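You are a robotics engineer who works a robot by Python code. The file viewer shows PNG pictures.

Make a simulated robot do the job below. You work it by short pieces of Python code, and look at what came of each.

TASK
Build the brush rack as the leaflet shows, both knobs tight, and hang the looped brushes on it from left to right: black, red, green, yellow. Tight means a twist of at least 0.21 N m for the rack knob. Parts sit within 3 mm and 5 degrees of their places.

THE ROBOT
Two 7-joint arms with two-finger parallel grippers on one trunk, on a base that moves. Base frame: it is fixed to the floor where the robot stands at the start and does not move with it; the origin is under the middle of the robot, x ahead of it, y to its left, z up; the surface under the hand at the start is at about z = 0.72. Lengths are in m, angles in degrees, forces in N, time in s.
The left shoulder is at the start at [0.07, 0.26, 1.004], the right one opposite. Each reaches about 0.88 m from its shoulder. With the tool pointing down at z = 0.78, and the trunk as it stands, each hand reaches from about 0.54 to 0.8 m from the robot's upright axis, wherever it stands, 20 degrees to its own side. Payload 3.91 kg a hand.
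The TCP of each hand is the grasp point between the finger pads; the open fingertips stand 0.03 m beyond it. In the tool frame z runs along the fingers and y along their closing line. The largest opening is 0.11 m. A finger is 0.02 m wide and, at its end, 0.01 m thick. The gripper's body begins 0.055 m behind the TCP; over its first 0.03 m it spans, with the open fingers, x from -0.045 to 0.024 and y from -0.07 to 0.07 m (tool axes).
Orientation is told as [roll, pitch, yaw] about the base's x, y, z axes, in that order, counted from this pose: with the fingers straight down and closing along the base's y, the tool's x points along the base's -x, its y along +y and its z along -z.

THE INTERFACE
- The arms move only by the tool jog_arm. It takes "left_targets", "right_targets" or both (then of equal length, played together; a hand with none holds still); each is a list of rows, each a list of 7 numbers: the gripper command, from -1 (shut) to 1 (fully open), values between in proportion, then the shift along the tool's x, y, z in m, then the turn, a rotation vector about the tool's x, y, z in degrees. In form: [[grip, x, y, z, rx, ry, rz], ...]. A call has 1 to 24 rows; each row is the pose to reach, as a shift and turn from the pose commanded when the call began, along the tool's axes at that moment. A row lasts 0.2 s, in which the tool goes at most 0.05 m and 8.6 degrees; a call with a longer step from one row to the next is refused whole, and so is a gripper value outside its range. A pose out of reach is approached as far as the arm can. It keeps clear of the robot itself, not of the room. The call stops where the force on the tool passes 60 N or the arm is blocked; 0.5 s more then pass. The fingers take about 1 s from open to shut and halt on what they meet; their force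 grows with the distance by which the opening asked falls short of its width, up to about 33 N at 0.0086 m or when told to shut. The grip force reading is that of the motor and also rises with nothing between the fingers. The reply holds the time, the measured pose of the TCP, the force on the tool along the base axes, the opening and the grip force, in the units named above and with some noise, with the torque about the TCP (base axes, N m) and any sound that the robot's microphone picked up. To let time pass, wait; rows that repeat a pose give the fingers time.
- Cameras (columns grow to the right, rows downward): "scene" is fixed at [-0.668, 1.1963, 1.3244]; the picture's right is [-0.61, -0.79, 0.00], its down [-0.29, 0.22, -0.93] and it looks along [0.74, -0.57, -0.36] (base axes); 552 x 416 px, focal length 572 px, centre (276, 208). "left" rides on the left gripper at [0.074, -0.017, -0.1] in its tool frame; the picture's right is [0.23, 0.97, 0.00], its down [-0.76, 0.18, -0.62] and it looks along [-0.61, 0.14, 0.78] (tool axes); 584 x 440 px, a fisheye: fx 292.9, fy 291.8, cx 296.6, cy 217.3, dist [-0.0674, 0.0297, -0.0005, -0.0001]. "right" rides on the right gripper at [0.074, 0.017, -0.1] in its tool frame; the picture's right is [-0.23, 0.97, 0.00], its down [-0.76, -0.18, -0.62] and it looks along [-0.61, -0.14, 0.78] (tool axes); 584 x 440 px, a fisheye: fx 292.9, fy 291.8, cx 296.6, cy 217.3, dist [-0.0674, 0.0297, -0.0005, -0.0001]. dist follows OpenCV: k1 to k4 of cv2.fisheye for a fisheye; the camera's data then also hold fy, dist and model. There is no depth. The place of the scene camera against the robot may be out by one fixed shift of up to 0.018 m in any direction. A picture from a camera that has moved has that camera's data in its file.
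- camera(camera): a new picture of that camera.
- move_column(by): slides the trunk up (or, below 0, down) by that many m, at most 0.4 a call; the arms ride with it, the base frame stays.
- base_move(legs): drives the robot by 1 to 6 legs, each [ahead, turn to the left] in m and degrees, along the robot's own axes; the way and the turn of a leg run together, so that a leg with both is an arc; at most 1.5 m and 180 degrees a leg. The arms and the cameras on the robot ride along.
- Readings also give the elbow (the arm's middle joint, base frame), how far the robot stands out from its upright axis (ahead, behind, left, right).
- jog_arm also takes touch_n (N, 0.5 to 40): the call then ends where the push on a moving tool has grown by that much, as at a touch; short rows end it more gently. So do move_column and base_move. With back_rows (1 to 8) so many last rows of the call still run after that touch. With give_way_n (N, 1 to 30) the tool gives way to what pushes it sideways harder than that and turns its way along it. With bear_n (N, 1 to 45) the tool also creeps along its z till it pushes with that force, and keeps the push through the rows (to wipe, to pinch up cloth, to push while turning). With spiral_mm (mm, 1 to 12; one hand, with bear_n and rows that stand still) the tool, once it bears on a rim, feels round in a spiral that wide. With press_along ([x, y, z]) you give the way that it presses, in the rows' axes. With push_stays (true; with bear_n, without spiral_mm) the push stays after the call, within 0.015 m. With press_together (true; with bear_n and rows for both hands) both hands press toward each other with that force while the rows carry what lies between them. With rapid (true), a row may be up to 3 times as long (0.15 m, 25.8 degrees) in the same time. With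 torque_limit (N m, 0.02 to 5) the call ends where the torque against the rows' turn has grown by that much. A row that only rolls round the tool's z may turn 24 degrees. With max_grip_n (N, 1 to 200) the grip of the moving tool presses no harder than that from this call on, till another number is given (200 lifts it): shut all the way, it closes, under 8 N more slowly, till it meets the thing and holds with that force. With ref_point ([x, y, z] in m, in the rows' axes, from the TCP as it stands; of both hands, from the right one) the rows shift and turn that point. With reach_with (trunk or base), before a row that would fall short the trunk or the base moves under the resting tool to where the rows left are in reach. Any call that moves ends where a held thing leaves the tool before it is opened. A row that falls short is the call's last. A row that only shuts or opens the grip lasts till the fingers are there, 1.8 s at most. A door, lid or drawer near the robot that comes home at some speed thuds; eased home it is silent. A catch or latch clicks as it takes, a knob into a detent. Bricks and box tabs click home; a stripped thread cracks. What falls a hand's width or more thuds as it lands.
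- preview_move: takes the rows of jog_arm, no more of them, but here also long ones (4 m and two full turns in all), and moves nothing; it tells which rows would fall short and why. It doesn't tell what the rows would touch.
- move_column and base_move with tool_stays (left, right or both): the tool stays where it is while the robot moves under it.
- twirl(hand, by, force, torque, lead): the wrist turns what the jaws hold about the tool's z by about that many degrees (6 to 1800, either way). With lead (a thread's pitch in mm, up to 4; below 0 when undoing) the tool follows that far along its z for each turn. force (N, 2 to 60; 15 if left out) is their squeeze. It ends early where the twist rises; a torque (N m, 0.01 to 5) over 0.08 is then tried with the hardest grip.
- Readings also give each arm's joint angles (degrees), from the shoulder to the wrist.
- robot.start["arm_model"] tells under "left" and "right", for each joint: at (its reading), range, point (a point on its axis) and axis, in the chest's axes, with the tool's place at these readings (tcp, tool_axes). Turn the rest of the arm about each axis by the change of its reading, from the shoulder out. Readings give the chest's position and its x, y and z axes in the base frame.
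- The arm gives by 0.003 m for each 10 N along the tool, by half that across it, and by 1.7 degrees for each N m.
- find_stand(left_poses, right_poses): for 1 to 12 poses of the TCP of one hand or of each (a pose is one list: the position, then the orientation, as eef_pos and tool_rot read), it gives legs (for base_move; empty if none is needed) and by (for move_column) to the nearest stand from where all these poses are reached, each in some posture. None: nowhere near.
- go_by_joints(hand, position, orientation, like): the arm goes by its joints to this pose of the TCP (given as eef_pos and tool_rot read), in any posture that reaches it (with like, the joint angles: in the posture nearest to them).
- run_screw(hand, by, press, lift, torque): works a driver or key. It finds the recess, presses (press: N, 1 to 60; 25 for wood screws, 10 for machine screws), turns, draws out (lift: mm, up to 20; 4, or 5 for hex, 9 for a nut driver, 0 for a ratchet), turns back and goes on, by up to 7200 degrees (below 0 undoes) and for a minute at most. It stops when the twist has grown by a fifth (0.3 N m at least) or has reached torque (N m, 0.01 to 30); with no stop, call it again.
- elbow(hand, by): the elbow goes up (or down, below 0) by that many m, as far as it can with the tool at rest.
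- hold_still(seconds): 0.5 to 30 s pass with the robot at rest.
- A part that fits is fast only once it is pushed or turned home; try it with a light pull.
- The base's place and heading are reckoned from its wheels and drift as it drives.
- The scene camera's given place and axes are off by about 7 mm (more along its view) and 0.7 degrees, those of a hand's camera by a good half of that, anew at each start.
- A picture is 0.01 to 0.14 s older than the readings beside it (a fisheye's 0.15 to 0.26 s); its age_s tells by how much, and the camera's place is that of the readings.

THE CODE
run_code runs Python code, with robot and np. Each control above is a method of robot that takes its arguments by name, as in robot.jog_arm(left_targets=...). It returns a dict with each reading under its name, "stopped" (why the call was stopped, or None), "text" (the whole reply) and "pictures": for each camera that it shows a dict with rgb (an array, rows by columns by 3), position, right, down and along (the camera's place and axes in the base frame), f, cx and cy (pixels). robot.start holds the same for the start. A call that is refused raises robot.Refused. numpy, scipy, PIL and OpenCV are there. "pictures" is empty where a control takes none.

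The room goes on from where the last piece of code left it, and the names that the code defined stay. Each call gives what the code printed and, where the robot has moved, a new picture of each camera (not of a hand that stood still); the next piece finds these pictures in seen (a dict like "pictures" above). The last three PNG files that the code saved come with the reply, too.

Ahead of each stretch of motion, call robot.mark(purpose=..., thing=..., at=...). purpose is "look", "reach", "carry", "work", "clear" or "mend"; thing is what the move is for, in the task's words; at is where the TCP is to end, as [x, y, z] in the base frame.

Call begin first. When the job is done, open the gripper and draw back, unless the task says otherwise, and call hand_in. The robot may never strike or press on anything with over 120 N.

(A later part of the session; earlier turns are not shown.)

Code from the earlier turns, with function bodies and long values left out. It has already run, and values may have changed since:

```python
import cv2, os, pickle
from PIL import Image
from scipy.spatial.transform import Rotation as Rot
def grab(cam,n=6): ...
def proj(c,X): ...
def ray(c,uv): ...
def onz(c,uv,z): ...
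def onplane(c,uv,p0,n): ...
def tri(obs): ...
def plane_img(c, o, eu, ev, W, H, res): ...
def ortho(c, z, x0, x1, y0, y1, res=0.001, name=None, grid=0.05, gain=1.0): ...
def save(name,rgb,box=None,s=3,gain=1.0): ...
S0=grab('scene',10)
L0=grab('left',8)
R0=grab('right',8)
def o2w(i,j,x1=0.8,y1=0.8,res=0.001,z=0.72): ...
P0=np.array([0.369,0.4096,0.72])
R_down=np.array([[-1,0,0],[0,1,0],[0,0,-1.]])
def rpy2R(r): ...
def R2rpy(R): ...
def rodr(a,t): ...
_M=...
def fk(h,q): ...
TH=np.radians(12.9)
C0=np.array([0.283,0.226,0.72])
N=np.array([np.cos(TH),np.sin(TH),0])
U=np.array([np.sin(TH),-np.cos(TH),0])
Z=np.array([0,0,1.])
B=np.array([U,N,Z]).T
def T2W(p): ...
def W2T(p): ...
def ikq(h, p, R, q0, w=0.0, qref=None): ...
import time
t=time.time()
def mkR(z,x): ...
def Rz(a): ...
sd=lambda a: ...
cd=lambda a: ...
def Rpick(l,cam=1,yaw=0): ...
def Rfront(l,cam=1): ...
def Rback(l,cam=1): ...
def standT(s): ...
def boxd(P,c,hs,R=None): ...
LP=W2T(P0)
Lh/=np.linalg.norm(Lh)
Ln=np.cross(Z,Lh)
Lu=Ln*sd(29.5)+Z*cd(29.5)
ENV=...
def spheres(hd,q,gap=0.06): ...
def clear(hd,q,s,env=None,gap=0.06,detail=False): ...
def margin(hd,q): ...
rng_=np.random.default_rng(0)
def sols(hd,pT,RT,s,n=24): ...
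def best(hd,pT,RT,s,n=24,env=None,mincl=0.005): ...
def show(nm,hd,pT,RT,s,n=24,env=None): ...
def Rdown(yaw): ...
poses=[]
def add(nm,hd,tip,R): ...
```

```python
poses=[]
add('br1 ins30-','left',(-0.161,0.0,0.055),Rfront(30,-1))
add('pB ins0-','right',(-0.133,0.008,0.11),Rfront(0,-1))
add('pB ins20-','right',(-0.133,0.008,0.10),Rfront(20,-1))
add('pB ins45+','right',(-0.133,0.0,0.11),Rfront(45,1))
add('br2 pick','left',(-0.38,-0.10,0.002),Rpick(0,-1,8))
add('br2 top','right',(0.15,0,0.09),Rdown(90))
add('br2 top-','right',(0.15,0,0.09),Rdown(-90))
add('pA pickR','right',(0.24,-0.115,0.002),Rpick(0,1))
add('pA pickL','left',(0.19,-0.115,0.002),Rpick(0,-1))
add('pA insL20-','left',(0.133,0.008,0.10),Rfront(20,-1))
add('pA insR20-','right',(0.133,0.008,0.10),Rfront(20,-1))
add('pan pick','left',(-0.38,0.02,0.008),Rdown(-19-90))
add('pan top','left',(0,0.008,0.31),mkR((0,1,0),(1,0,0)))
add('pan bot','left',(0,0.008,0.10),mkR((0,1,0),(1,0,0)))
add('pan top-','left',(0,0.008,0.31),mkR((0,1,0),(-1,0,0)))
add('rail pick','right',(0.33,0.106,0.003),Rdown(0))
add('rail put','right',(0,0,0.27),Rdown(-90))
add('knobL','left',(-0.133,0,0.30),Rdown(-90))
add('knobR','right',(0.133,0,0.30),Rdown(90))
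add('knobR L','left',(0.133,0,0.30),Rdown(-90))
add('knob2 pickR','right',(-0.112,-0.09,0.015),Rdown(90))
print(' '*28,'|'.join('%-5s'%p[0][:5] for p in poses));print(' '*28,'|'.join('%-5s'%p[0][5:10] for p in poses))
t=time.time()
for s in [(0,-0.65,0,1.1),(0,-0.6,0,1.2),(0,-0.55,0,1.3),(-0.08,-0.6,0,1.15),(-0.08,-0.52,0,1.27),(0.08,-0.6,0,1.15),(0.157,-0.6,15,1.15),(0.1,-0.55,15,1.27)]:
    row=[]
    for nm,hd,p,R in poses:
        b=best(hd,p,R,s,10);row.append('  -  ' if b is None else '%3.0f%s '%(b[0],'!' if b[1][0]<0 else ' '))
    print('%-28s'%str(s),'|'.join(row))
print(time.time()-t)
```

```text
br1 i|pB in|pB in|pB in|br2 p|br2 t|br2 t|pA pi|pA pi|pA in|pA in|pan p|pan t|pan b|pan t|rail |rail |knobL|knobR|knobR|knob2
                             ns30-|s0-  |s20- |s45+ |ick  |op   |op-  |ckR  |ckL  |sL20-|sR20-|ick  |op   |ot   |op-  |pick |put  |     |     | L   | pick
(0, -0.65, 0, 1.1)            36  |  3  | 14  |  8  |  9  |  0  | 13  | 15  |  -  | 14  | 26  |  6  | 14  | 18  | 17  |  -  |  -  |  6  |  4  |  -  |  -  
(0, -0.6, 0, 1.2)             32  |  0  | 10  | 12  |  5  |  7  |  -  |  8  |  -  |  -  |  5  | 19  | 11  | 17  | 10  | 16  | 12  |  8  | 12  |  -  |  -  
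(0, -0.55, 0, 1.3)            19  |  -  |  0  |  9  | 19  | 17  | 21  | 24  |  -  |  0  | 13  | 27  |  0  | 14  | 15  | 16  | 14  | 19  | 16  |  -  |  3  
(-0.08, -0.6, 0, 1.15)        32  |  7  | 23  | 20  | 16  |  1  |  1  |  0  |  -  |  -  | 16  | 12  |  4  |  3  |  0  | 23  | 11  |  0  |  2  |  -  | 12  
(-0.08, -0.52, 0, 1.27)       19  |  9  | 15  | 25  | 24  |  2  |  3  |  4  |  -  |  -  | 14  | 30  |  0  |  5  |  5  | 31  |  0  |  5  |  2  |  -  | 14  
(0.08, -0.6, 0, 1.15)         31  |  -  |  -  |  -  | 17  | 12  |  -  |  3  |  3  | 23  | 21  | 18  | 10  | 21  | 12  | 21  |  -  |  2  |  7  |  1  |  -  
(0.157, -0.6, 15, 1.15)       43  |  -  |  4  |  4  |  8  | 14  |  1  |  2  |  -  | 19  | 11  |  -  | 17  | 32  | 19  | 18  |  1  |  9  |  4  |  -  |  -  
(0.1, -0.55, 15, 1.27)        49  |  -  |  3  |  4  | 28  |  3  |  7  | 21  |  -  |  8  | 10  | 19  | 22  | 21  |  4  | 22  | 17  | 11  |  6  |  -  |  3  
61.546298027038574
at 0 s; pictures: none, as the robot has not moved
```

```python
def _Rx(a):c,s=np.cos(a),np.sin(a);o=np.ones_like(a);z=0*a;return np.stack([np.stack([o,z,z],-1),np.stack([z,c,-s],-1),np.stack([z,s,c],-1)],-2)
def _Ry(a):c,s=np.cos(a),np.sin(a);o=np.ones_like(a);z=0*a;return np.stack([np.stack([c,z,s],-1),np.stack([z,o,z],-1),np.stack([-s,z,c],-1)],-2)
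def _Rz(a):c,s=np.cos(a),np.sin(a);o=np.ones_like(a);z=0*a;return np.stack([np.stack([c,-s,z],-1),np.stack([s,c,z],-1),np.stack([z,z,o],-1)],-2)
Mi=np.diag([1,-1,1.]);LO,HI=_M['left']['rng'].T
_q7=np.radians(np.linspace(-172,172,173));_q6=np.radians(np.linspace(-115,115,93))
EX,EZ,UZ,L56,L6T=0.0312,0.2325,0.378,0.0775,0.190
def allik(hd,p,R):
    if hd=='right':p=Mi@p;R=Mi@R@Mi
    G=R@R_down.T;v=G.T@(np.array([0.07,0.26,0])-p)-np.array([0,0,L6T])
    if np.linalg.norm(v)>0.692:return np.zeros((0,7))
    def sfun(q7,q6):
        a=np.cos(q7)*v[0]-np.sin(q7)*v[1];b=np.sin(q7)*v[0]+np.cos(q7)*v[1]
        return np.cos(q6)*a-np.sin(q6)*v[2],b+0*q6,np.sin(q6)*a+np.cos(q6)*v[2]-L56
    Q7,Q6=np.meshgrid(_q7,_q6,indexing='ij');sx,sy,sz=sfun(Q7,Q6);out=[]
    for sg in(1,-1):
        f=np.hypot(sx-EX,sg*np.hypot(sy,sz)-EZ)-np.hypot(EX,UZ)
        i,j=np.nonzero(f[:,:-1]*f[:,1:]<0);t=f[i,j]/(f[i,j]-f[i,j+1]);a7=_q7[i];a6=_q6[j]+t*(_q6[1]-_q6[0])
        i,j=np.nonzero(f[:-1]*f[1:]<0);t=f[i,j]/(f[i,j]-f[i+1,j]);a7=np.r_[a7,_q7[i]+t*(_q7[1]-_q7[0])];a6=np.r_[a6,_q6[j]]
        if not len(a7):continue
        x,y,z=sfun(a7,a6);q5=np.arctan2(sg*y,sg*z);rho=sg*np.hypot(y,z)
        q4=np.arctan2(x-EX,rho-EZ)-np.arctan2(-EX,UZ)
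        F3=G@_Rz(-a7)@_Ry(a6)@_Rx(-q5)@_Ry(q4)
        for br in(0,1):
            q2=np.arcsin(np.clip(-F3[:,1,2],-1,1));s=1
            if br:q2=np.pi-q2;s=-1
            q1=-np.arctan2(s*F3[:,0,2],s*F3[:,2,2]);q3=np.arctan2(s*F3[:,1,0],s*F3[:,1,1])
            out.append(np.degrees(np.stack([q1,q2,q3,q4,q5,a6,a7],1)))
    if not out:return np.zeros((0,7))
    Q=np.concatenate(out);return Q[((Q>=LO)&(Q<=HI)).all(1)]
def margins(Q):return np.minimum(Q-LO,HI-Q).min(1)
for hd in('left','right'):
    q=np.array([80,30,-100,90,-50,20,30.]);p,R,_,_=fk(hd,q);t=time.time();Q=allik(hd,p,R);print(len(Q),time.time()-t,max(np.linalg.norm(fk(hd,a)[0]-p) for a in Q),Q[np.abs(Q-q).sum(1).argmin()])
def solsT(hd,pT,RT,s):
    t,Rs=standT(s);return allik(hd,Rs.T@(np.array(pT)-t),Rs.T@RT)
def best(hd,pT,RT,s,n=8,env=None,mincl=0.003):
    Q=solsT(hd,pT,RT,s)
    if not len(Q):return None
    m=margins(Q);o=np.argsort(-m);o=o[np.unique(np.linspace(0,(len(o)-1),n*2).astype(int))];b=None
    for i in o:
        c=clear(hd,Q[i],s,env)
        if c[0]>=mincl:return m[i],c,Q[i]
        if b is None or c[0]>b[1][0]:b=(m[i],c,Q[i])
    return b
def table(poses,stands):
    print(' '*28,'|'.join('%-5s'%p[0][:5] for p in poses));print(' '*28,'|'.join('%-5s'%p[0][5:10] for p in poses))
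    for s in stands:
        row=[]
        for nm,hd,p,R in poses:
            b=best(hd,p,R,s);row.append('  -  ' if b is None else '%3.0f%s '%(b[0],'!' if b[1][0]<0 else ' '))
        print('%-28s'%str(s),'|'.join(row))
t=time.time()
table(poses,[(u,n,hh,z) for u in(-0.05,0,0.05) for (n,z) in((-0.68,1.05),(-0.6,1.15),(-0.55,1.28)) for hh in(-20,0,20)])
print(time.time()-t)
```

```text
31 0.011151790618896484 0.000980436298500078 [  80.0317   30.0786 -100.0027   90.0618  -50.0189   20.0075   30.    ]
31 0.007431507110595703 0.000995027448042478 [ 79.9722  30.1486 -99.9118  90.0925 -50.083   20.      29.9219]
                             br1 i|pB in|pB in|pB in|br2 p|br2 t|br2 t|pA pi|pA pi|pA in|pA in|pan p|pan t|pan b|pan t|rail |rail |knobL|knobR|knobR|knob2
                             ns30-|s0-  |s20- |s45+ |ick  |op   |op-  |ckR  |ckL  |sL20-|sR20-|ick  |op   |ot   |op-  |pick |put  |     |     | L   | pick
(-0.05, -0.68, -20, 1.05)     22  |  -  |  -  |  -  | 26  |  -  |  -  | 20  |  4  | 18  | 34  | 24  |  6  | 20  |  7  |  -  |  -  |  8  |  -  |  5  |  -  
(-0.05, -0.68, 0, 1.05)       39  | 15  | 22  | 11  | 21  | 15  | 15  | 20  |  -  |  5  | 34  | 15  | 22  | 18  | 23  |  -  |  1  |  -  |  -  |  -  |  3  
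(-0.05, -0.68, 20, 1.05)      24  | 14  | 16  | 15  | 19  | 18  | 18  | 20  |  -  |  -  | 17  |  -  |  3  |  -  |  3  | 20  |  9  |  -  | 16  |  -  | 22  
(-0.05, -0.6, -20, 1.15)      21  |  -  |  -  |  -  | 23  |  5  |  5  | 24  |  8  | 12  | 38  | 25  |  6  | 20  |  6  |  -  |  -  | 16  |  1  | 11  |  -  
(-0.05, -0.6, 0, 1.15)        34  |  9  | 20  | 19  | 23  | 21  | 21  | 23  |  -  |  5  | 16  | 24  |  8  | 13  |  8  | 27  | 19  | 18  | 17  |  -  | 10  
(-0.05, -0.6, 20, 1.15)       29  | 10  | 10  | 10  | 25  | 20  | 20  | 20  |  -  |  -  | 13  | 14  |  3  |  -  |  3  | 24  | 18  |  -  | 12  |  -  | 25  
(-0.05, -0.55, -20, 1.28)     18  |  -  |  -  |  2  | 38  | 10  | 10  | 28  |  6  | 17  | 36  | 36  | 13  | 17  | 13  |  -  |  -  | 21  | 13  | 18  |  -  
(-0.05, -0.55, 0, 1.28)       23  |  3  | 12  | 22  | 32  | 26  | 26  | 29  |  -  |  -  | 19  | 31  | 11  |  9  | 11  | 21  | 23  | 24  | 23  |  -  | 11  
(-0.05, -0.55, 20, 1.28)      27  |  6  | 11  | 19  | 28  | 26  | 26  | 35  |  -  |  -  | 10  | 16  |  2  |  -  |  2  | 35  | 22  |  -  | 16  |  -  | 26  
(0, -0.68, -20, 1.05)         20  |  -  |  -  |  -  | 28  |  -  |  -  | 16  | 16  | 16  | 28  | 24  |  7  | 23  |  9  |  -  |  -  | 12  |  -  |  -  |  -  
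(0, -0.68, 0, 1.05)           39  |  8  | 14  |  5  | 19  | 15  | 15  | 22  |  -  | 14  | 38  | 18  | 23  | 22  | 23  |  -  |  3  |  -  |  -  |  -  |  -  
(0, -0.68, 20, 1.05)          30  | 10  | 16  | 14  | 18  | 15  | 15  | 17  |  -  |  -  | 19  |  -  | 10  |  5  | 11  | 19  |  7  |  -  | 12  |  -  | 22  
(0, -0.6, -20, 1.15)          19  |  -  |  -  |  -  | 25  |  0  |  0  | 24  | 16  | 10  | 31  | 24  |  -  | 24  |  -  |  -  |  -  | 11  |  -  | 18  |  -  
(0, -0.6, 0, 1.15)            34  |  3  | 13  | 12  | 24  | 22  | 22  | 23  |  -  | 13  | 26  | 24  |  8  | 20  |  8  | 27  | 12  | 18  | 18  |  -  |  1  
(0, -0.6, 20, 1.15)           36  |  6  | 10  | 12  | 25  | 21  | 21  | 17  |  -  |  -  | 16  | 17  | 10  |  7  | 10  | 24  | 20  |  -  | 11  |  -  | 24  
(0, -0.55, -20, 1.28)         17  |  -  |  -  |  -  | 42  |  6  |  5  | 27  | 14  | 13  | 29  | 36  | 16  | 22  | 16  |  -  |  -  | 14  |  7  | 23  |  -  
(0, -0.55, 0, 1.28)           27  |  -  |  6  | 14  | 32  | 25  | 25  | 29  |  -  |  6  | 15  | 31  | 16  | 17  | 16  | 29  | 18  | 23  | 23  |  -  |  3  
(0, -0.55, 20, 1.28)          34  |  8  | 13  | 19  | 30  | 25  | 25  | 34  |  -  |  -  |  6  | 16  |  9  |  1  |  9  | 34  | 22  |  7  | 14  |  -  | 25  
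(0.05, -0.68, -20, 1.05)      18  |  -  |  -  |  -  | 28  |  -  |  -  | 11  | 23  | 16  | 21  | 24  |  6  | 28  | 12  |  -  |  -  | 16  |  -  |  -  |  -  
(0.05, -0.68, 0, 1.05)        36  |  1  |  5  |  -  | 20  | 12  | 12  | 22  |  -  | 22  | 36  | 19  | 24  | 25  | 25  |  -  |  -  |  -  |  -  |  -  |  -  
(0.05, -0.68, 20, 1.05)       36  | 13  | 18  | 12  | 16  | 17  | 17  | 18  |  -  |  -  | 22  |  -  | 17  | 13  | 18  | 16  |  0  |  -  |  8  |  -  | 19  
(0.05, -0.6, -20, 1.15)       17  |  -  |  -  |  -  | 25  |  -  |  -  | 19  | 23  | 10  | 23  | 25  |  6  | 28  |  6  |  -  |  -  | 12  |  -  | 19  |  -  
(0.05, -0.6, 0, 1.15)         32  |  -  |  5  |  4  | 24  | 22  | 22  | 25  |  -  | 20  | 25  | 24  | 12  | 25  | 12  | 27  |  2  | 17  | 18  |  -  |  -  
(0.05, -0.6, 20, 1.15)        42  |  4  | 12  | 11  | 24  | 20  | 20  | 18  |  -  |  -  | 20  |  -  | 15  | 15  | 15  | 24  | 19  |  1  | 16  |  -  | 20  
(0.05, -0.55, -20, 1.28)      22  |  -  |  -  |  -  | 43  |  0  |  0  | 22  | 21  | 11  | 22  | 39  | 15  | 27  | 15  |  -  |  -  | 16  |  -  | 22  |  -  
(0.05, -0.55, 0, 1.28)        33  |  -  |  -  |  5  | 33  | 25  | 25  | 28  |  0  | 12  | 18  | 31  | 21  | 23  | 21  | 28  | 11  | 23  | 24  |  5  |  -  
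(0.05, -0.55, 20, 1.28)       40  | 10  | 17  | 22  | 30  | 26  | 26  | 31  |  -  |  -  |  7  |  -  | 16  | 11  | 16  | 33  | 24  | 13  | 21  |  -  | 18  
3.9201884269714355
at 0 s; pictures: none, as the robot has not moved
```

```python
def fam(hd,pT,RT,s,f=lambda Q:Q[:,2]<-70):
    Q=solsT(hd,pT,RT,s);Q=Q[f(Q)]
    if not len(Q):return 'none'
    i=margins(Q).argmax();return 'm%3.0f %s cl %.3f %s/%d'%(margins(Q)[i],Q[i].round(0),*clear(hd,Q[i],s))
for d,dh,z in[(0,0,1.004),(0,0,1.06),(0.05,0,1.06),(0.08,0,1.1),(0.08,5,1.1),(0.1,0,1.15),(0.12,0,1.15)]:
    s=(0.157+d*0.223,-0.326+d*0.975,-12.9+dh,z);print(d,dh,z)
    R=Rpick(30,-1);print('  br1',fam('left',np.array([-0.205,0.381,0.007])-0.03*R[:,2],R,s))
    for l in(10,20):
        R=Rpick(l,-1);print('  pB',l,fam('right',np.array([0.37,0.356,0.005])-0.03*R[:,2],R,s))
s=(0,-0.61,0,1.15)
for nm,hd,p,R in poses:print(nm,hd,fam(hd,p,R,s,lambda Q:Q[:,2]<-20))
```

```text
0 0 1.004
  br1 m 19 [  99.   45. -128.   40.  -64.   58.   16.] cl 0.005 wall/23
  pB 10 none
  pB 20 none
0 0 1.06
  br1 m 22 [  90.   43. -124.   34.  -62.   57.   14.] cl 0.005 wall/23
  pB 10 none
  pB 20 none
0.05 0 1.06
  br1 m 26 [  96.   57. -121.   60.  -56.   44.   24.] cl 0.005 wall/23
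  pB 10 none
  pB 20 none
0.08 0 1.1
  br1 m 31 [  89.   62. -116.   66.  -53.   38.   24.] cl 0.005 wall/23
  pB 10 m  8 [  89.  -15. -125.   37.  -74.   20. -138.] cl 0.030 wall/23
  pB 20 none
0.08 5 1.1
  br1 m 30 [  89.   53. -117.   60.  -53.   41.   24.] cl 0.005 wall/23
  pB 10 m 17 [  95.   -6. -130.   56.  -67.   20. -124.] cl 0.030 wall/23
  pB 20 m  9 [  92.  -14. -134.   46.  -75.   20. -127.] cl 0.009 leaf/6
0.1 0 1.15
  br1 m 34 [  79.   63. -109.   65.  -50.   35.   22.] cl 0.005 wall/23
  pB 10 m 10 [  84.  -13. -120.   40.  -74.   10. -137.] cl 0.030 wall/23
  pB 20 none
0.12 0 1.15
  br1 m 36 [  80.   66. -111.   71.  -48.   34.   24.] cl 0.005 wall/23
  pB 10 m 13 [  87.  -10. -122.   53.  -70.   10. -127.] cl 0.030 wall/23
  pB 20 m  4 [  83.  -19. -124.   39.  -79.    7. -132.] cl 0.024 leaf/6
br1 ins30- left m 36 [  49.   32.  -95.  108.   48.  -71. -132.] cl 0.043 base/28
pB ins0- right m  3 [  73.  -20. -133.   69.    4.  -95.  -54.] cl 0.039 base/23
pB ins20- right m 13 [  66.  -10. -109.   77.    6.  -88.  -78.] cl 0.062 base/23
pB ins45+ right m 11 [ 50. -12. -67.  78.  -4. -91.  72.] cl 0.111 base/27
br2 pick left m 25 [  91.   45. -122.   94.  -59.   -1.   56.] cl 0.065 table/27
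br2 top right m 22 [ 101.   10. -125.   74.  -60.   19.   66.] cl 0.113 base/28
br2 top- right m 22 [ 101.   10. -125.   74.  -60.   19. -114.] cl 0.113 base/27
pA pickR right m 25 [  91.   29. -122.  101.  -59.   -5.   70.] cl 0.048 base/27
pA pickL left none
pA insL20- left m 13 [  66.  -10. -109.   77.    6.  -88.  -78.] cl 0.062 base/23
pA insR20- right m 26 [  83.   16. -121.  109.  -57.  -87.   -4.] cl 0.062 base/23
pan pick left m 24 [  89.   28. -123.   57.  -60.   17.   14.] cl 0.071 table/27
pan top left m 10 [  94.    7. -116.  113.    2. -105. -156.] cl 0.212 chest/2
pan bot left m 19 [ 20.  -4. -64.  83.  63. -18.  92.] cl 0.016 base/28
pan top- left m 10 [  94.    7. -116.  113.    2. -105.   24.] cl 0.212 chest/2
rail pick right none
rail put right m 10 [ 116.  -13. -125.   53.  -71.   45. -114.] cl 0.153 head/2
knobL left m 18 [ 124.    5. -129.   73.  -66.   42.   65.] cl 0.178 chest/2
knobR right m 18 [ 124.    5. -129.   73.  -66.   42.   65.] cl 0.178 chest/2
knobR L left none
knob2 pickR right none
at 0 s; pictures: none, as the robot has not moved
```

```python
from scipy.spatial.transform import Slerp
VIEWS=[]
def state(n=6):
    rs=[robot.camera(camera='scene') for i in range(n)];o={}
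    for hd in('left','right'):
        o[hd]=dict(p=np.mean([r[hd+'_eef_pos'] for r in rs],0),R=Rot.from_matrix([rpy2R(r[hd+'_tool_rot']) for r in rs]).mean().as_matrix(),
          q=np.mean([r[hd+'_joint angles'] for r in rs],0),gap=np.mean([r[hd+'_finger_gap'] for r in rs]),F=np.mean([r[hd+'_contact_force'] for r in rs],0),M=np.mean([r[hd+'_wrist_torque'] for r in rs],0),gf=np.mean([r[hd+'_grasp_force'] for r in rs]))
    o['chest']=np.mean([r['chest position'] for r in rs],0);o['axes']=np.mean([r['chest axes'] for r in rs],0);o['xyh']=np.mean([r['robot x, y, heading'] for r in rs],0);o['clock']=rs[-1]['clock']
    return o
def snap(hd,tag,n=6):
    rs=[robot.camera(camera=hd) for i in range(n)];c=dict(rs[-1]['pictures'][hd])
    c['rgb']=np.mean([r['pictures'][hd]['rgb'].astype(np.float32) for r in rs],0)
    c['position']=np.mean([r['pictures'][hd]['position'] for r in rs],0)
    u,s,vt=np.linalg.svd(np.mean([[r['pictures'][hd][k] for k in('right','down','along')] for r in rs],0));c['right'],c['down'],c['along']=u@vt
    c['p']=np.mean([r[hd+'_eef_pos'] for r in rs],0);c['R']=Rot.from_matrix([rpy2R(r[hd+'_tool_rot']) for r in rs]).mean().as_matrix()
    c['gap']=np.mean([r[hd+'_finger_gap'] for r in rs]);c['hd']=hd;c['tag']=tag;c['stand']=STAND_ID
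    V[tag]=c;return c
V={};STAND_ID=0
def g2c(gap): return float(np.clip(gap/0.055-1,-1,1))
GRIP={'left':1.0,'right':1.0}
def dense(p0,R0,wps,rad=0.04):
    # polyline of poses with rounded corners -> dense samples
    Ps=[np.array(p0)]+[np.array(w[0]) for w in wps];Rs=[R0]+[w[1] for w in wps]
    rs=Rot.from_matrix(Rs);L=[max(np.linalg.norm(Ps[i+1]-Ps[i]),(rs[i].inv()*rs[i+1]).magnitude()*0.05/np.radians(8.6),1e-6) for i in range(len(Ps)-1)]
    def lerp(a,b,t):return (a[0]+(b[0]-a[0])*t,a[1]*Rot.from_rotvec((a[1].inv()*b[1]).as_rotvec()*t))
    K=list(zip(Ps,rs));out=[];cur=K[0]
    for i in range(1,len(K)):
        if i<len(K)-1:
            r=wps[i-1][2] if len(wps[i-1])>2 else rad
            a=lerp(K[i],K[i-1],min(r/L[i-1],0.5));b=lerp(K[i],K[i+1],min(r/L[i],0.5))
            out+=[lerp(cur,a,t) for t in np.linspace(0,1,20,endpoint=False)]
            out+=[lerp(lerp(a,K[i],t),lerp(K[i],b,t),t) for t in np.linspace(0,1,14,endpoint=False)];cur=b
        else: out+=[lerp(cur,K[i],t) for t in np.linspace(0,1,21)]
    P=np.array([o[0] for o in out]);R=Rot.concatenate([o[1] for o in out])
    ds=np.maximum(np.linalg.norm(np.diff(P,axis=0),axis=1)/0.05,np.degrees((R[:-1].inv()*R[1:]).magnitude())/8.6)+1e-9
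    return P,R,np.r_[0,np.cumsum(ds)]
def prof(n):
    if n<=2:w=np.ones(n)
    else:
        w=np.ones(n);w[0]=0.55;w[-1]=0.35
        if n>5:w[-2]=0.7;w[0]=0.4;w[1]=0.8
    return np.cumsum(w)/w.sum(),1/w.sum()
def plan(tg,st=None,speed=0.92,n=None,rad=0.04):
    st=st or state();D={hd:dense(st[hd]['p'],st[hd]['R'],w,rad) for hd,w in tg.items()}
    Lm=max(d[2][-1] for d in D.values())
    if n is None:
        n=1
        while prof(n)[1]*Lm>speed:n+=1
    fr=prof(n)[0];out={}
    for hd,(P,R,s) in D.items():
        t=np.minimum(fr*s[-1],s[-1]);out[hd]=(np.stack([np.interp(t,s,P[:,k]) for k in range(3)],1),Slerp(s,R)(t).as_matrix())
    return out,st
def torows(p0,R0,P,R,g):
    return [[float(g[i]),*map(float,R0.T@(P[i]-p0)),*map(float,Rot.from_matrix(R0.T@R[i]).as_rotvec(degrees=True))] for i in range(len(P))]
def standof(st):
    c=W2T(st['chest']);return (c[0],c[1],st['xyh'][2]-np.degrees(np.arctan2(N[1],N[0])),st['chest'][2])
def check(pl,st,env=None,gap=0.06,verbose=False):
    s=standof(st);t,Rs=standT(s)
    for hd,(P,R) in pl.items():
        q=st[hd]['q'].copy();worst=(9,);mm=999;bad=[]
        for i in range(len(P)):
            Q=solsT(hd,W2T(P[i]),B.T@R[i],s)
            if not len(Q):bad.append(i);continue
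            cost=np.linalg.norm(Q-q,axis=1)-0.5*np.minimum(margins(Q),15);qn=Q[cost.argmin()]
            if np.abs(qn-q).max()>35:bad.append(('jump',i))
            q=qn;c=clear(hd,q,s,env,gap);mm=min(mm,margin(hd,q))
            if c[0]<worst[0]:worst=(*c,i)
            if verbose:print('   ',i,q.round(0),'%.3f %s %d'%c)
        print(hd,'rows',len(P),'min margin %.0f'%mm,'clear',worst,'bad',bad,'end q',q.round(0))
def preview(pl,st):
    kw={}
    for hd,(P,R) in pl.items():
        idx=np.unique(np.linspace(0,len(P)-1,min(24,len(P))).round().astype(int))
        kw[hd+'_targets']=torows(st[hd]['p'],st[hd]['R'],P[idx],R[idx],[GRIP[hd]]*len(idx))
    print(robot.preview_move(**kw)['text'])
def brief(r):
    s='t=%.1f stopped=%s'%(r['clock'],r['stopped'])
    for hd in('left','right'):s+='\n  %s T%s gap %.4f gf %.1f F%s M%s q%s'%(hd[0].upper(),W2T(r[hd+'_eef_pos']),r[hd+'_finger_gap'],r[hd+'_grasp_force'],(B.T@r[hd+'_contact_force']).round(1),(B.T@r[hd+'_wrist_torque']).round(2),np.round(r[hd+'_joint angles']))
    known=('clock','left_','right_','trunk travel','robot x','stands out','chest ')
    ex=[l for l in r['text'].split('\n') if l.strip() and not l.startswith(known)]
    print(s,'\n  chest z %.3f'%r['chest position'][2],ex)
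def run(pl,st,grip=None,**kw):
    n=len(next(iter(pl.values()))[0]);base={hd:(st[hd]['p'],st[hd]['R']) for hd in pl};G={}
    for hd in pl:
        g=(grip or {}).get(hd,GRIP[hd]);G[hd]=np.full(n,g) if np.isscalar(g) else np.array(g)
    k=int(np.ceil(n/24));cuts=np.linspace(0,n,k+1).round().astype(int)
    for a,b in zip(cuts[:-1],cuts[1:]):
        r=robot.jog_arm(**{hd+'_targets':torows(*base[hd],P[a:b],R[a:b],G[hd][a:b]) for hd,(P,R) in pl.items()},**kw)
        for hd,(P,R) in pl.items():base[hd]=(P[b-1],R[b-1]);GRIP[hd]=float(G[hd][b-1])
        if r['stopped']:break
    brief(r);return r
def TW(pT,RT,*a): return (T2W(pT),B@RT,*a)
snap('left','L0');snap('right','R0')
robot.mark(purpose='reach',thing='far bracket and far post',at=[0.61,0.51,0.76])
r=robot.move_column(by=0.12);brief(r)
snap('left','L1');snap('right','R1')
r=robot.base_move(legs=[[0.08,8]]);brief(r);print(r['text'])
STAND_ID=1
snap('left','L2');snap('right','R2')
```

```text
Traceback (most recent call last):
  File "code13", line 94, in <module>
    snap('left','L0');snap('right','R0')
    ~~~~^^^^^^^^^^^^^
  File "code13", line 16, in snap
    c['p']=np.mean([r[hd+'_eef_pos'] for r in rs],0);c['R']=Rot.from_matrix([rpy2R(r[hd+'_tool_rot']) for r in rs]).mean().as_matrix()
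                    ~^^^^^^^^^^^^^^^
KeyError: 'left_eef_pos'
at 0 s; pictures: none, as the robot has not moved
```

```python
r=robot.camera(camera='left');print(r.keys());print(r['text'])
r=robot.preview_move(left_targets=[[1,0,0,0,0,0,0]]);print(r.keys());print(r['text'])
print([a for a in dir(robot) if not a.startswith('_')])
ps=np.array([robot.camera(camera='left')['pictures']['left']['position'] for i in range(8)]);print(ps, ps.std(0))
ps=np.array([robot.camera(camera='left')['pictures']['left']['along'] for i in range(8)]);print(ps.std(0))
for hd,c in(('left',L0),('right',R0)):
    Rt=rpy2R(robot.start[hd+'_tool_rot']);print(Rt.T@(c['position']-robot.start[hd+'_eef_pos']),Rt.T@c['right'],Rt.T@c['down'],Rt.T@c['along'])
```

```text
dict_keys(['stopped', 'text', 'taken', 'pictures'])
taken
dict_keys(['stopped', 'text', 'every row is in reach', 'pictures'])
every row is in reach
['Refused', 'start']
[[0.358  0.447  1.0865]
 [0.358  0.447  1.0865]
 [0.358  0.447  1.0865]
 [0.358  0.447  1.0865]
 [0.358  0.447  1.0865]
 [0.358  0.447  1.0865]
 [0.358  0.447  1.0865]
 [0.358  0.447  1.0865]] [0. 0. 0.]
[0. 0. 0.]
[ 0.0724 -0.0178 -0.1002] [0.2281 0.9736 0.002 ] [-0.7613  0.1797 -0.623 ] [-0.6069  0.1406  0.7822]
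[ 0.0753  0.0169 -0.1001] [-0.2266  0.974  -0.0023] [-0.7618 -0.1787 -0.6227] [-0.6069 -0.1394  0.7824]
at 0 s; pictures: scene
```

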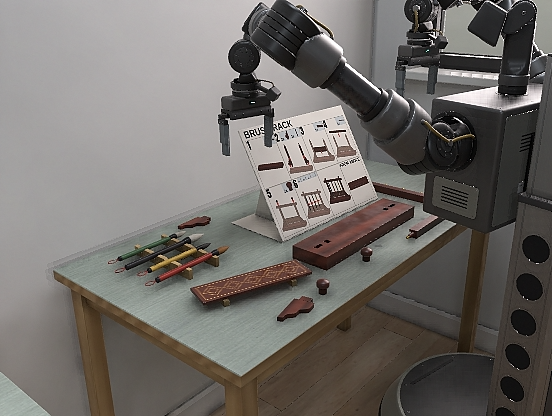

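```python
def mount(hd):
    sg=1 if hd=='right' else -1;ph=13.05*sg;t=38.52
    rad=np.array([cd(ph),sd(ph),0]);al=-rad*sd(t)+Z*cd(t);dn=-rad*cd(t)-Z*sd(t);rt=np.cross(dn,al)
    return np.array([0.074,0.0171*sg,-0.1]),np.array([rt,dn,al]).T
MNT={hd:mount(hd) for hd in('left','right')}
LAST=robot.start;LOG=[]
def toolpose(hd,c):
    Rc=np.array([c['right'],c['down'],c['along']]).T;u,s,vt=np.linalg.svd(Rc);Rc=u@vt
    R=Rc@MNT[hd][1].T;return c['position']-R@MNT[hd][0],R
def state():
    o={};r=LAST
    for hd in('left','right'):
        p,R=toolpose(hd,robot.camera(camera=hd)['pictures'][hd])
        o[hd]=dict(p=p,R=R,q=np.array(r[hd+'_joint angles']),gap=r[hd+'_finger_gap'])
    o['chest']=np.array(r['chest position']);o['xyh']=np.array(r['robot x, y, heading']);return o
def snap(hd,tag,n=6):
    ps=[robot.camera(camera=hd)['pictures'][hd] for i in range(n+1)][1:];c=dict(ps[-1])
    c['rgb']=np.mean([p['rgb'].astype(np.float32) for p in ps],0)
    c['p'],c['R']=toolpose(hd,c);c['gap']=LAST[hd+'_finger_gap'];c['hd']=hd;c['tag']=tag;c['stand']=STAND_ID
    LOG.append((hd,c['R'].T@(np.array(LAST[hd+'_eef_pos'])-c['p']),Rot.from_matrix(c['R'].T@rpy2R(LAST[hd+'_tool_rot'])).as_rotvec(degrees=True)))
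    V[tag]=c;return c
def brief(r):
    global LAST;LAST=r
    s='t=%.1f stopped=%s'%(r['clock'],r['stopped'])
    for hd in('left','right'):s+='\n  %s T%s gap %.4f gf %.1f F%s M%s q%s'%(hd[0].upper(),W2T(r[hd+'_eef_pos']),r[hd+'_finger_gap'],r[hd+'_grasp_force'],(B.T@r[hd+'_contact_force']).round(1),(B.T@r[hd+'_wrist_torque']).round(2),np.round(r[hd+'_joint angles']))
    known=('clock','left_','right_','trunk travel','robot x','stands out','chest ')
    ex=[l for l in r['text'].split('\n') if l.strip() and not l.startswith(known)]
    print(s,'\n  chest z %.3f'%r['chest position'][2],ex)
snap('left','L0');snap('right','R0')
robot.mark(purpose='reach',thing='far bracket and far post',at=[0.61,0.51,0.76])
r=robot.move_column(by=0.12);brief(r)
snap('left','L1');snap('right','R1')
r=robot.base_move(legs=[[0.08,8]]);brief(r);print(r['text'])
STAND_ID=1
snap('left','L2');snap('right','R2')
for l in LOG:print(l)
```

```text
t=2.0 stopped=None
  L T[-0.1987  0.1975  0.3855] gap 0.1100 gf 0.1 F[-0.3  0.4  0.6] M[ 0.    0.01 -0.03] q[ 158.   48. -146.  105.  -84.   38.  127.]
  R T[ 0.2193 -0.0166  0.4762] gap 0.1101 gf 0.1 F[-0.2 -0.6 -0.1] M[-0.03  0.01  0.  ] q[ 142.    2.  -80.  104.  -84.   52. -160.] 
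  chest z 1.125 []
t=3.7 stopped=None
  L T[-0.2579  0.2195  0.3865] gap 0.1100 gf 0.0 F[1.3 0.1 0.2] M[0.04 0.02 0.  ] q[ 158.   48. -146.  104.  -84.   38.  127.]
  R T[0.1879 0.0675 0.4771] gap 0.1101 gf 0.0 F[ 0.5 -0.2  0.4] M[ 0.05  0.02 -0.03] q[ 142.    2.  -80.  104.  -84.   52. -160.] 
  chest z 1.124 []
clock: 3.7
left_eef_pos: [0.4394, 0.5264, 1.1065]
left_tool_rot: [0.0, 0.0, 8.3]
left_contact_force: [0.4, -1.2, 0.2]
left_wrist_torque: [0.03, -0.03, 0.0]
left_finger_gap: 0.11
left_grasp_force: 0.0
left_joint angles: [157.7, 48.5, -146.4, 104.4, -83.7, 37.7, 126.8]
left_elbow: [0.1987, 0.5585, 1.3592]
right_eef_pos: [0.3907, 0.0579, 1.1971]
right_tool_rot: [-0.1, -0.1, 8.0]
right_contact_force: [-0.1, -0.5, 0.4]
right_wrist_torque: [0.03, -0.04, -0.03]
right_finger_gap: 0.1101
right_grasp_force: 0.0
right_joint angles: [141.6, 2.1, -80.3, 104.3, -83.9, 52.4, -160.0]
right_elbow: [0.4158, -0.1915, 1.4241]
trunk travel left (down, up): [-0.634, 0.306]
robot x, y, heading: [0.0788, 0.0067, 8.2]
stands out: [0.483, 0.284, 0.616, 0.323]
chest position: [0.0794, 0.0045, 1.124]
chest axes: [[0.99, 0.1413, 0.0012], [-0.1413, 0.99, 0.0002], [-0.0012, -0.0004, 1.0]]
('left', array([0.0016, 0.0007, 0.0002]), array([-0.1091,  0.0393,  0.1374]))
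('right', array([-0.0013,  0.    ,  0.0001]), array([ 0.1294,  0.0252, -0.0491]))
('left', array([-0.0003, -0.0016, -0.0005]), array([0.0258, 0.0517, 0.1693]))
('right', array([0.0016, 0.0017, 0.0002]), array([-0.0029,  0.0319, -0.1112]))
('left', array([0.0022, 0.0007, 0.    ]), array([ 0.0455,  0.1483, -0.1923]))
('right', array([ 0.0015,  0.0009, -0.    ]), array([ 0.091 ,  0.0557, -0.0558]))
at 4 s; pictures: scene, right, left
```

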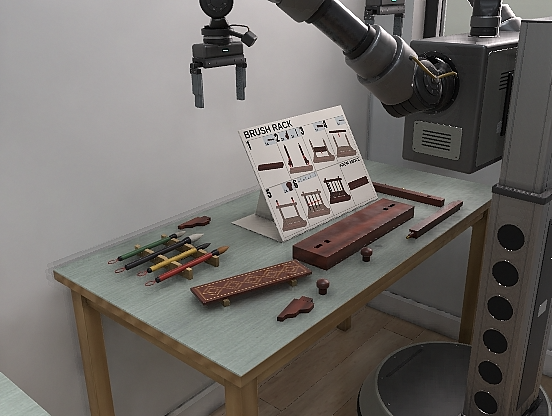

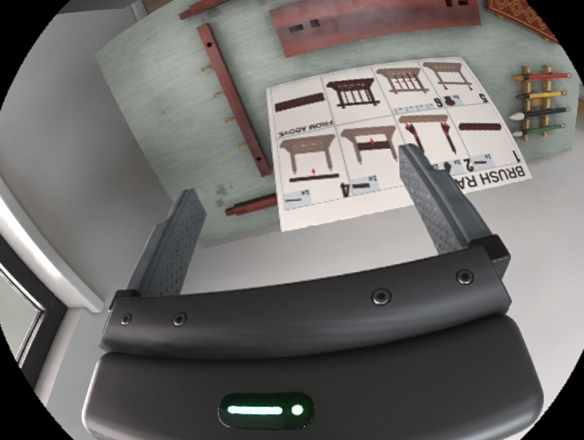

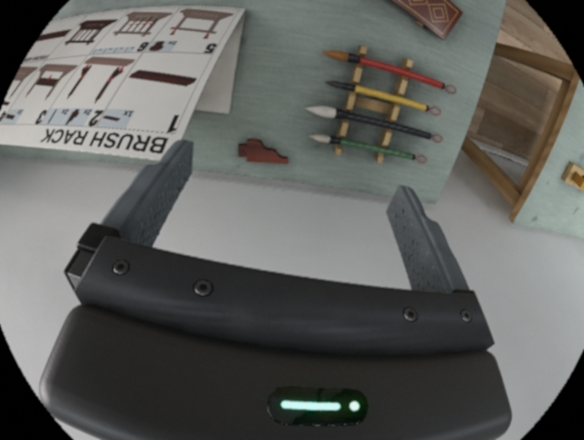

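```python
def orthoT(c,z,u0,u1,n0,n1,res=0.0005,name=None,grid=0.02,gain=1.2):
    W=int(round((u1-u0)/res));H=int(round((n1-n0)/res))
    im=np.clip(plane_img(c,T2W([u0,n1,z]),B[:,0],-B[:,1],W,H,res)*gain,0,255).astype(np.uint8).copy()
    if grid:
        ov=im.copy()
        for x in np.arange(np.ceil(n0/grid)*grid,n1,grid):
            j=int(round((n1-x)/res)); cv2.line(ov,(0,j),(W,j),(0,255,255),1)
            for a in(im,ov):cv2.putText(a,'%.3f'%x,(2,j-2),0,0.4,(255,255,0),1)
        for y in np.arange(np.ceil(u0/grid)*grid,u1,grid):
            i=int(round((y-u0)/res)); cv2.line(ov,(i,0),(i,H),(0,255,255),1)
            for a in(im,ov):cv2.putText(a,'%.3f'%y,(i+2,12),0,0.4,(255,255,0),1)
        im=cv2.addWeighted(im,0.8,ov,0.2,0)
    if name: Image.fromarray(im).save(name)
    return im
def stack(name,ims,axis=0): Image.fromarray(np.concatenate(ims,axis)).save(name)
stack('a.png',[orthoT(V[t],0.01,-0.42,-0.1,0.32,0.47,0.0004) for t in('L0','L1','L2')])
stack('b.png',[orthoT(V[t],0.02,0.22,0.54,0.3,0.45,0.0004) for t in('R0','R1','R2')])
S1=grab('scene',8);save('c.png',S1['rgb'],(350,165,490,260),10,1.4)
```

```text
at 4 s; pictures: a.png, b.png, c.png
```

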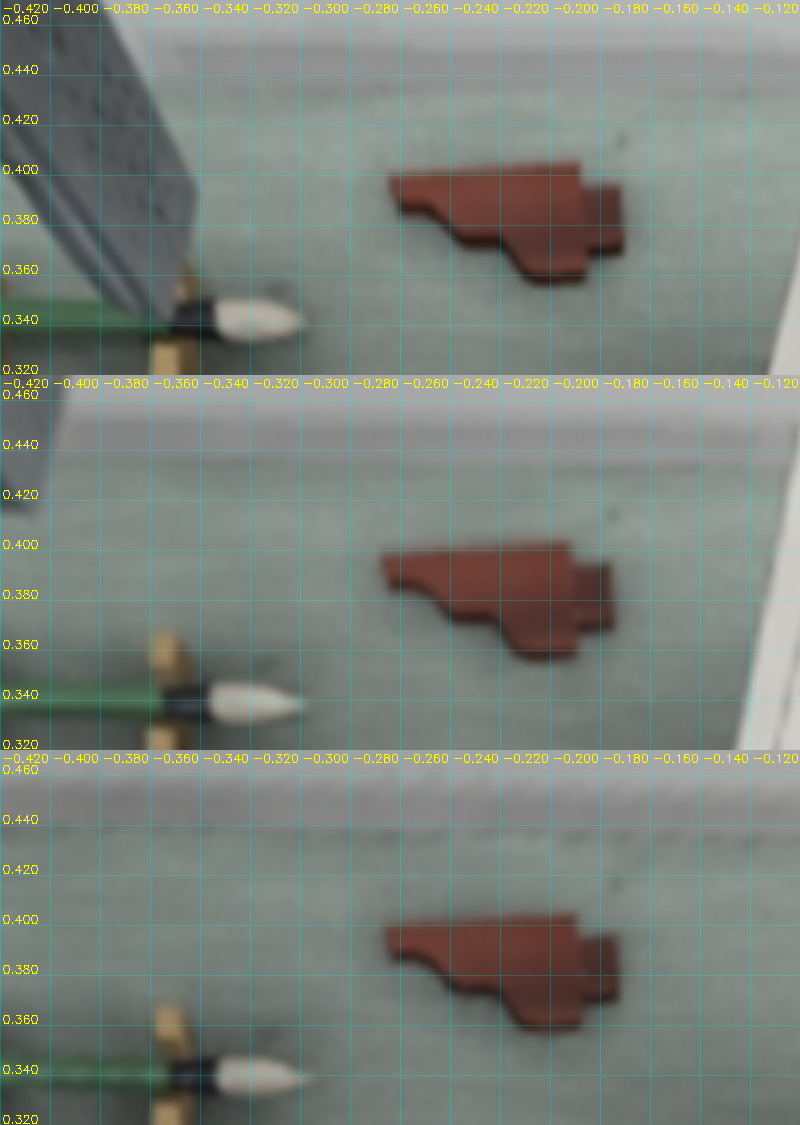

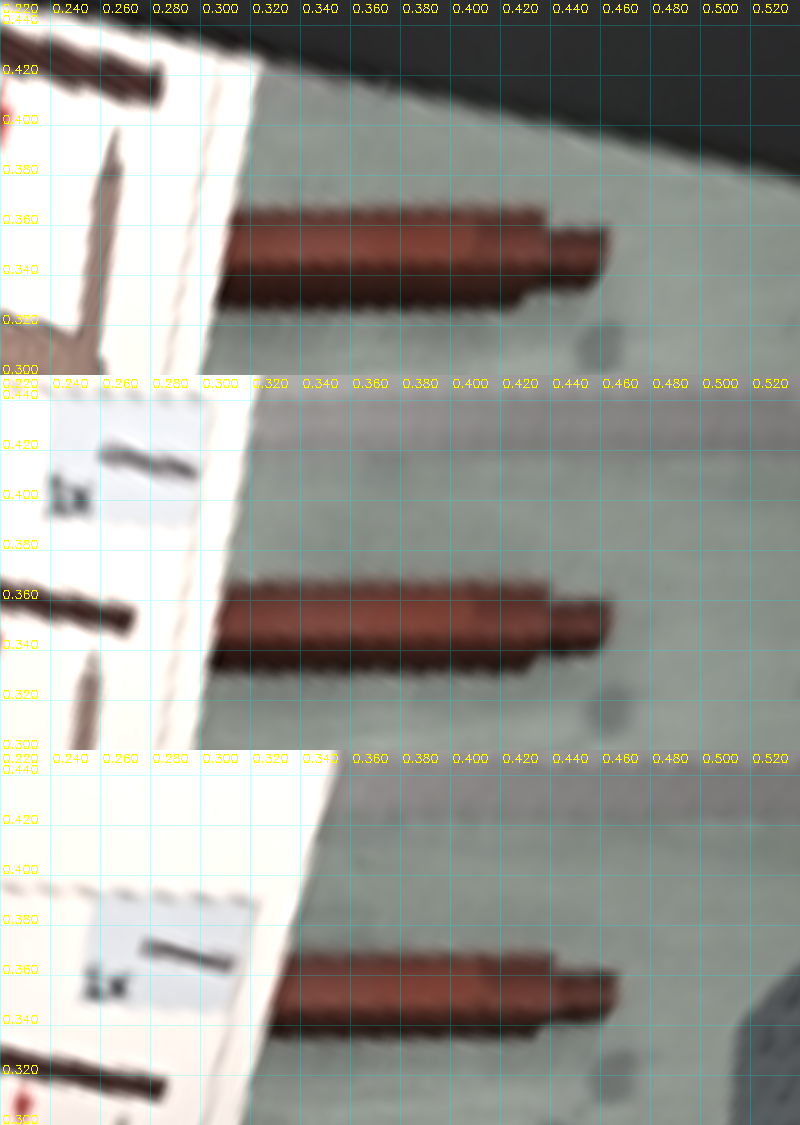

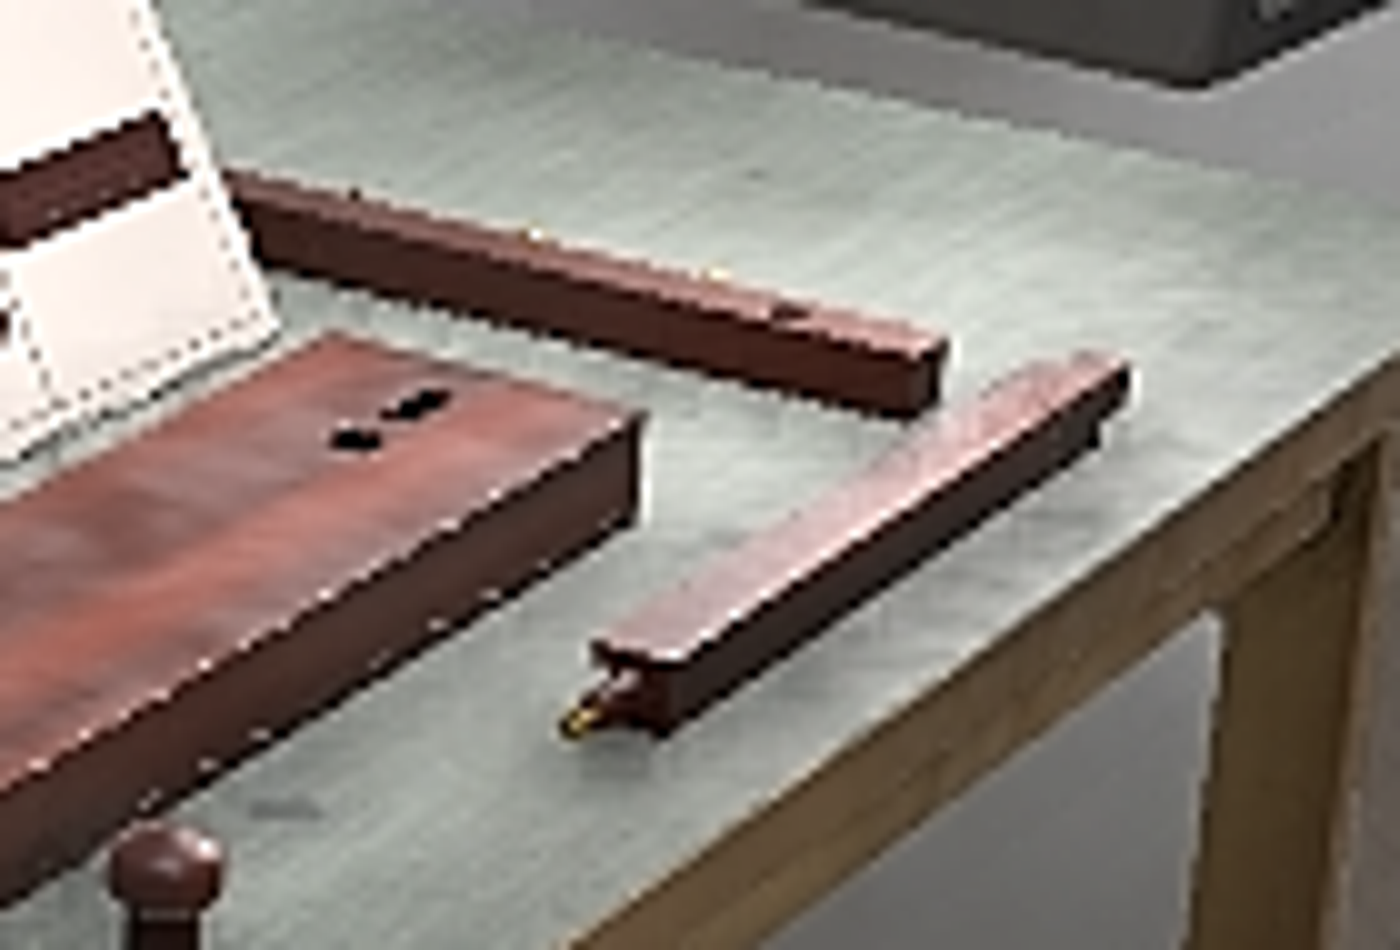

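```python
def intool(c):
    d=dict(c);d['position']=c['R'].T@(c['position']-c['p'])
    for k in('right','down','along'):d[k]=c['R'].T@c[k]
    return d
cl=intool(V['L2']);cr=intool(V['R2'])
for uv in((103,237),(474,291),(78,302),(494,346),(80,308),(42,385),(511,420)):print('L',uv,onplane(cl,uv,[0.024,0,0],[1,0,0]))
for uv in((484,263),(118,299),(511,306),(99,350),(515,318),(543,400),(83,420)):print('R',uv,onplane(cr,uv,[0.024,0,0],[1,0,0]))
save('a.png',V['L2']['rgb'],(400,0,584,260),5,1.5)
save('b.png',S1['rgb'],(30,220,200,416),6,1.5)
im=np.clip(V['L2']['rgb']*1.5,0,255).astype(np.uint8);im=cv2.resize(im,None,fx=2.5,fy=2.5,interpolation=cv2.INTER_CUBIC)
def dot(im,c,X,s=2.5,col=(255,0,0),r=2):
    for uv in np.atleast_2d(proj(c,X)):cv2.circle(im,tuple(int(round(((a+0.5)*s-0.5)*16)) for a in uv),r*16,col,1,cv2.LINE_AA,4)
for y in(-1,1):
    for x in(-0.01,0.01):
        for z in(0.03,0.02,0.01,0,-0.02,-0.04):dot(im,cl,[x,y*0.055,z])
Image.fromarray(im).save('c.png')
```

```text
L (103, 237) [ 0.024  -0.0541 -0.0571]
L (474, 291) [ 0.024   0.0505 -0.0562]
L (78, 302) [ 0.024  -0.0513 -0.0764]
L (494, 346) [ 0.024   0.0495 -0.0762]
L (80, 308) [ 0.024  -0.0502 -0.0776]
L (42, 385) [ 0.024  -0.0516 -0.0962]
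L (511, 420) [ 0.024   0.047  -0.0986]
R (484, 263) [ 0.024   0.0486 -0.0642]
R (118, 299) [ 0.024  -0.0493 -0.0594]
R (511, 306) [ 0.024   0.0499 -0.0769]
R (99, 350) [ 0.024  -0.049  -0.0775]
R (515, 318) [ 0.024   0.0495 -0.0799]
R (543, 400) [ 0.024   0.0488 -0.0982]
R (83, 420) [ 0.024  -0.0467 -0.0985]
at 4 s; pictures: a.png, b.png, c.png
```

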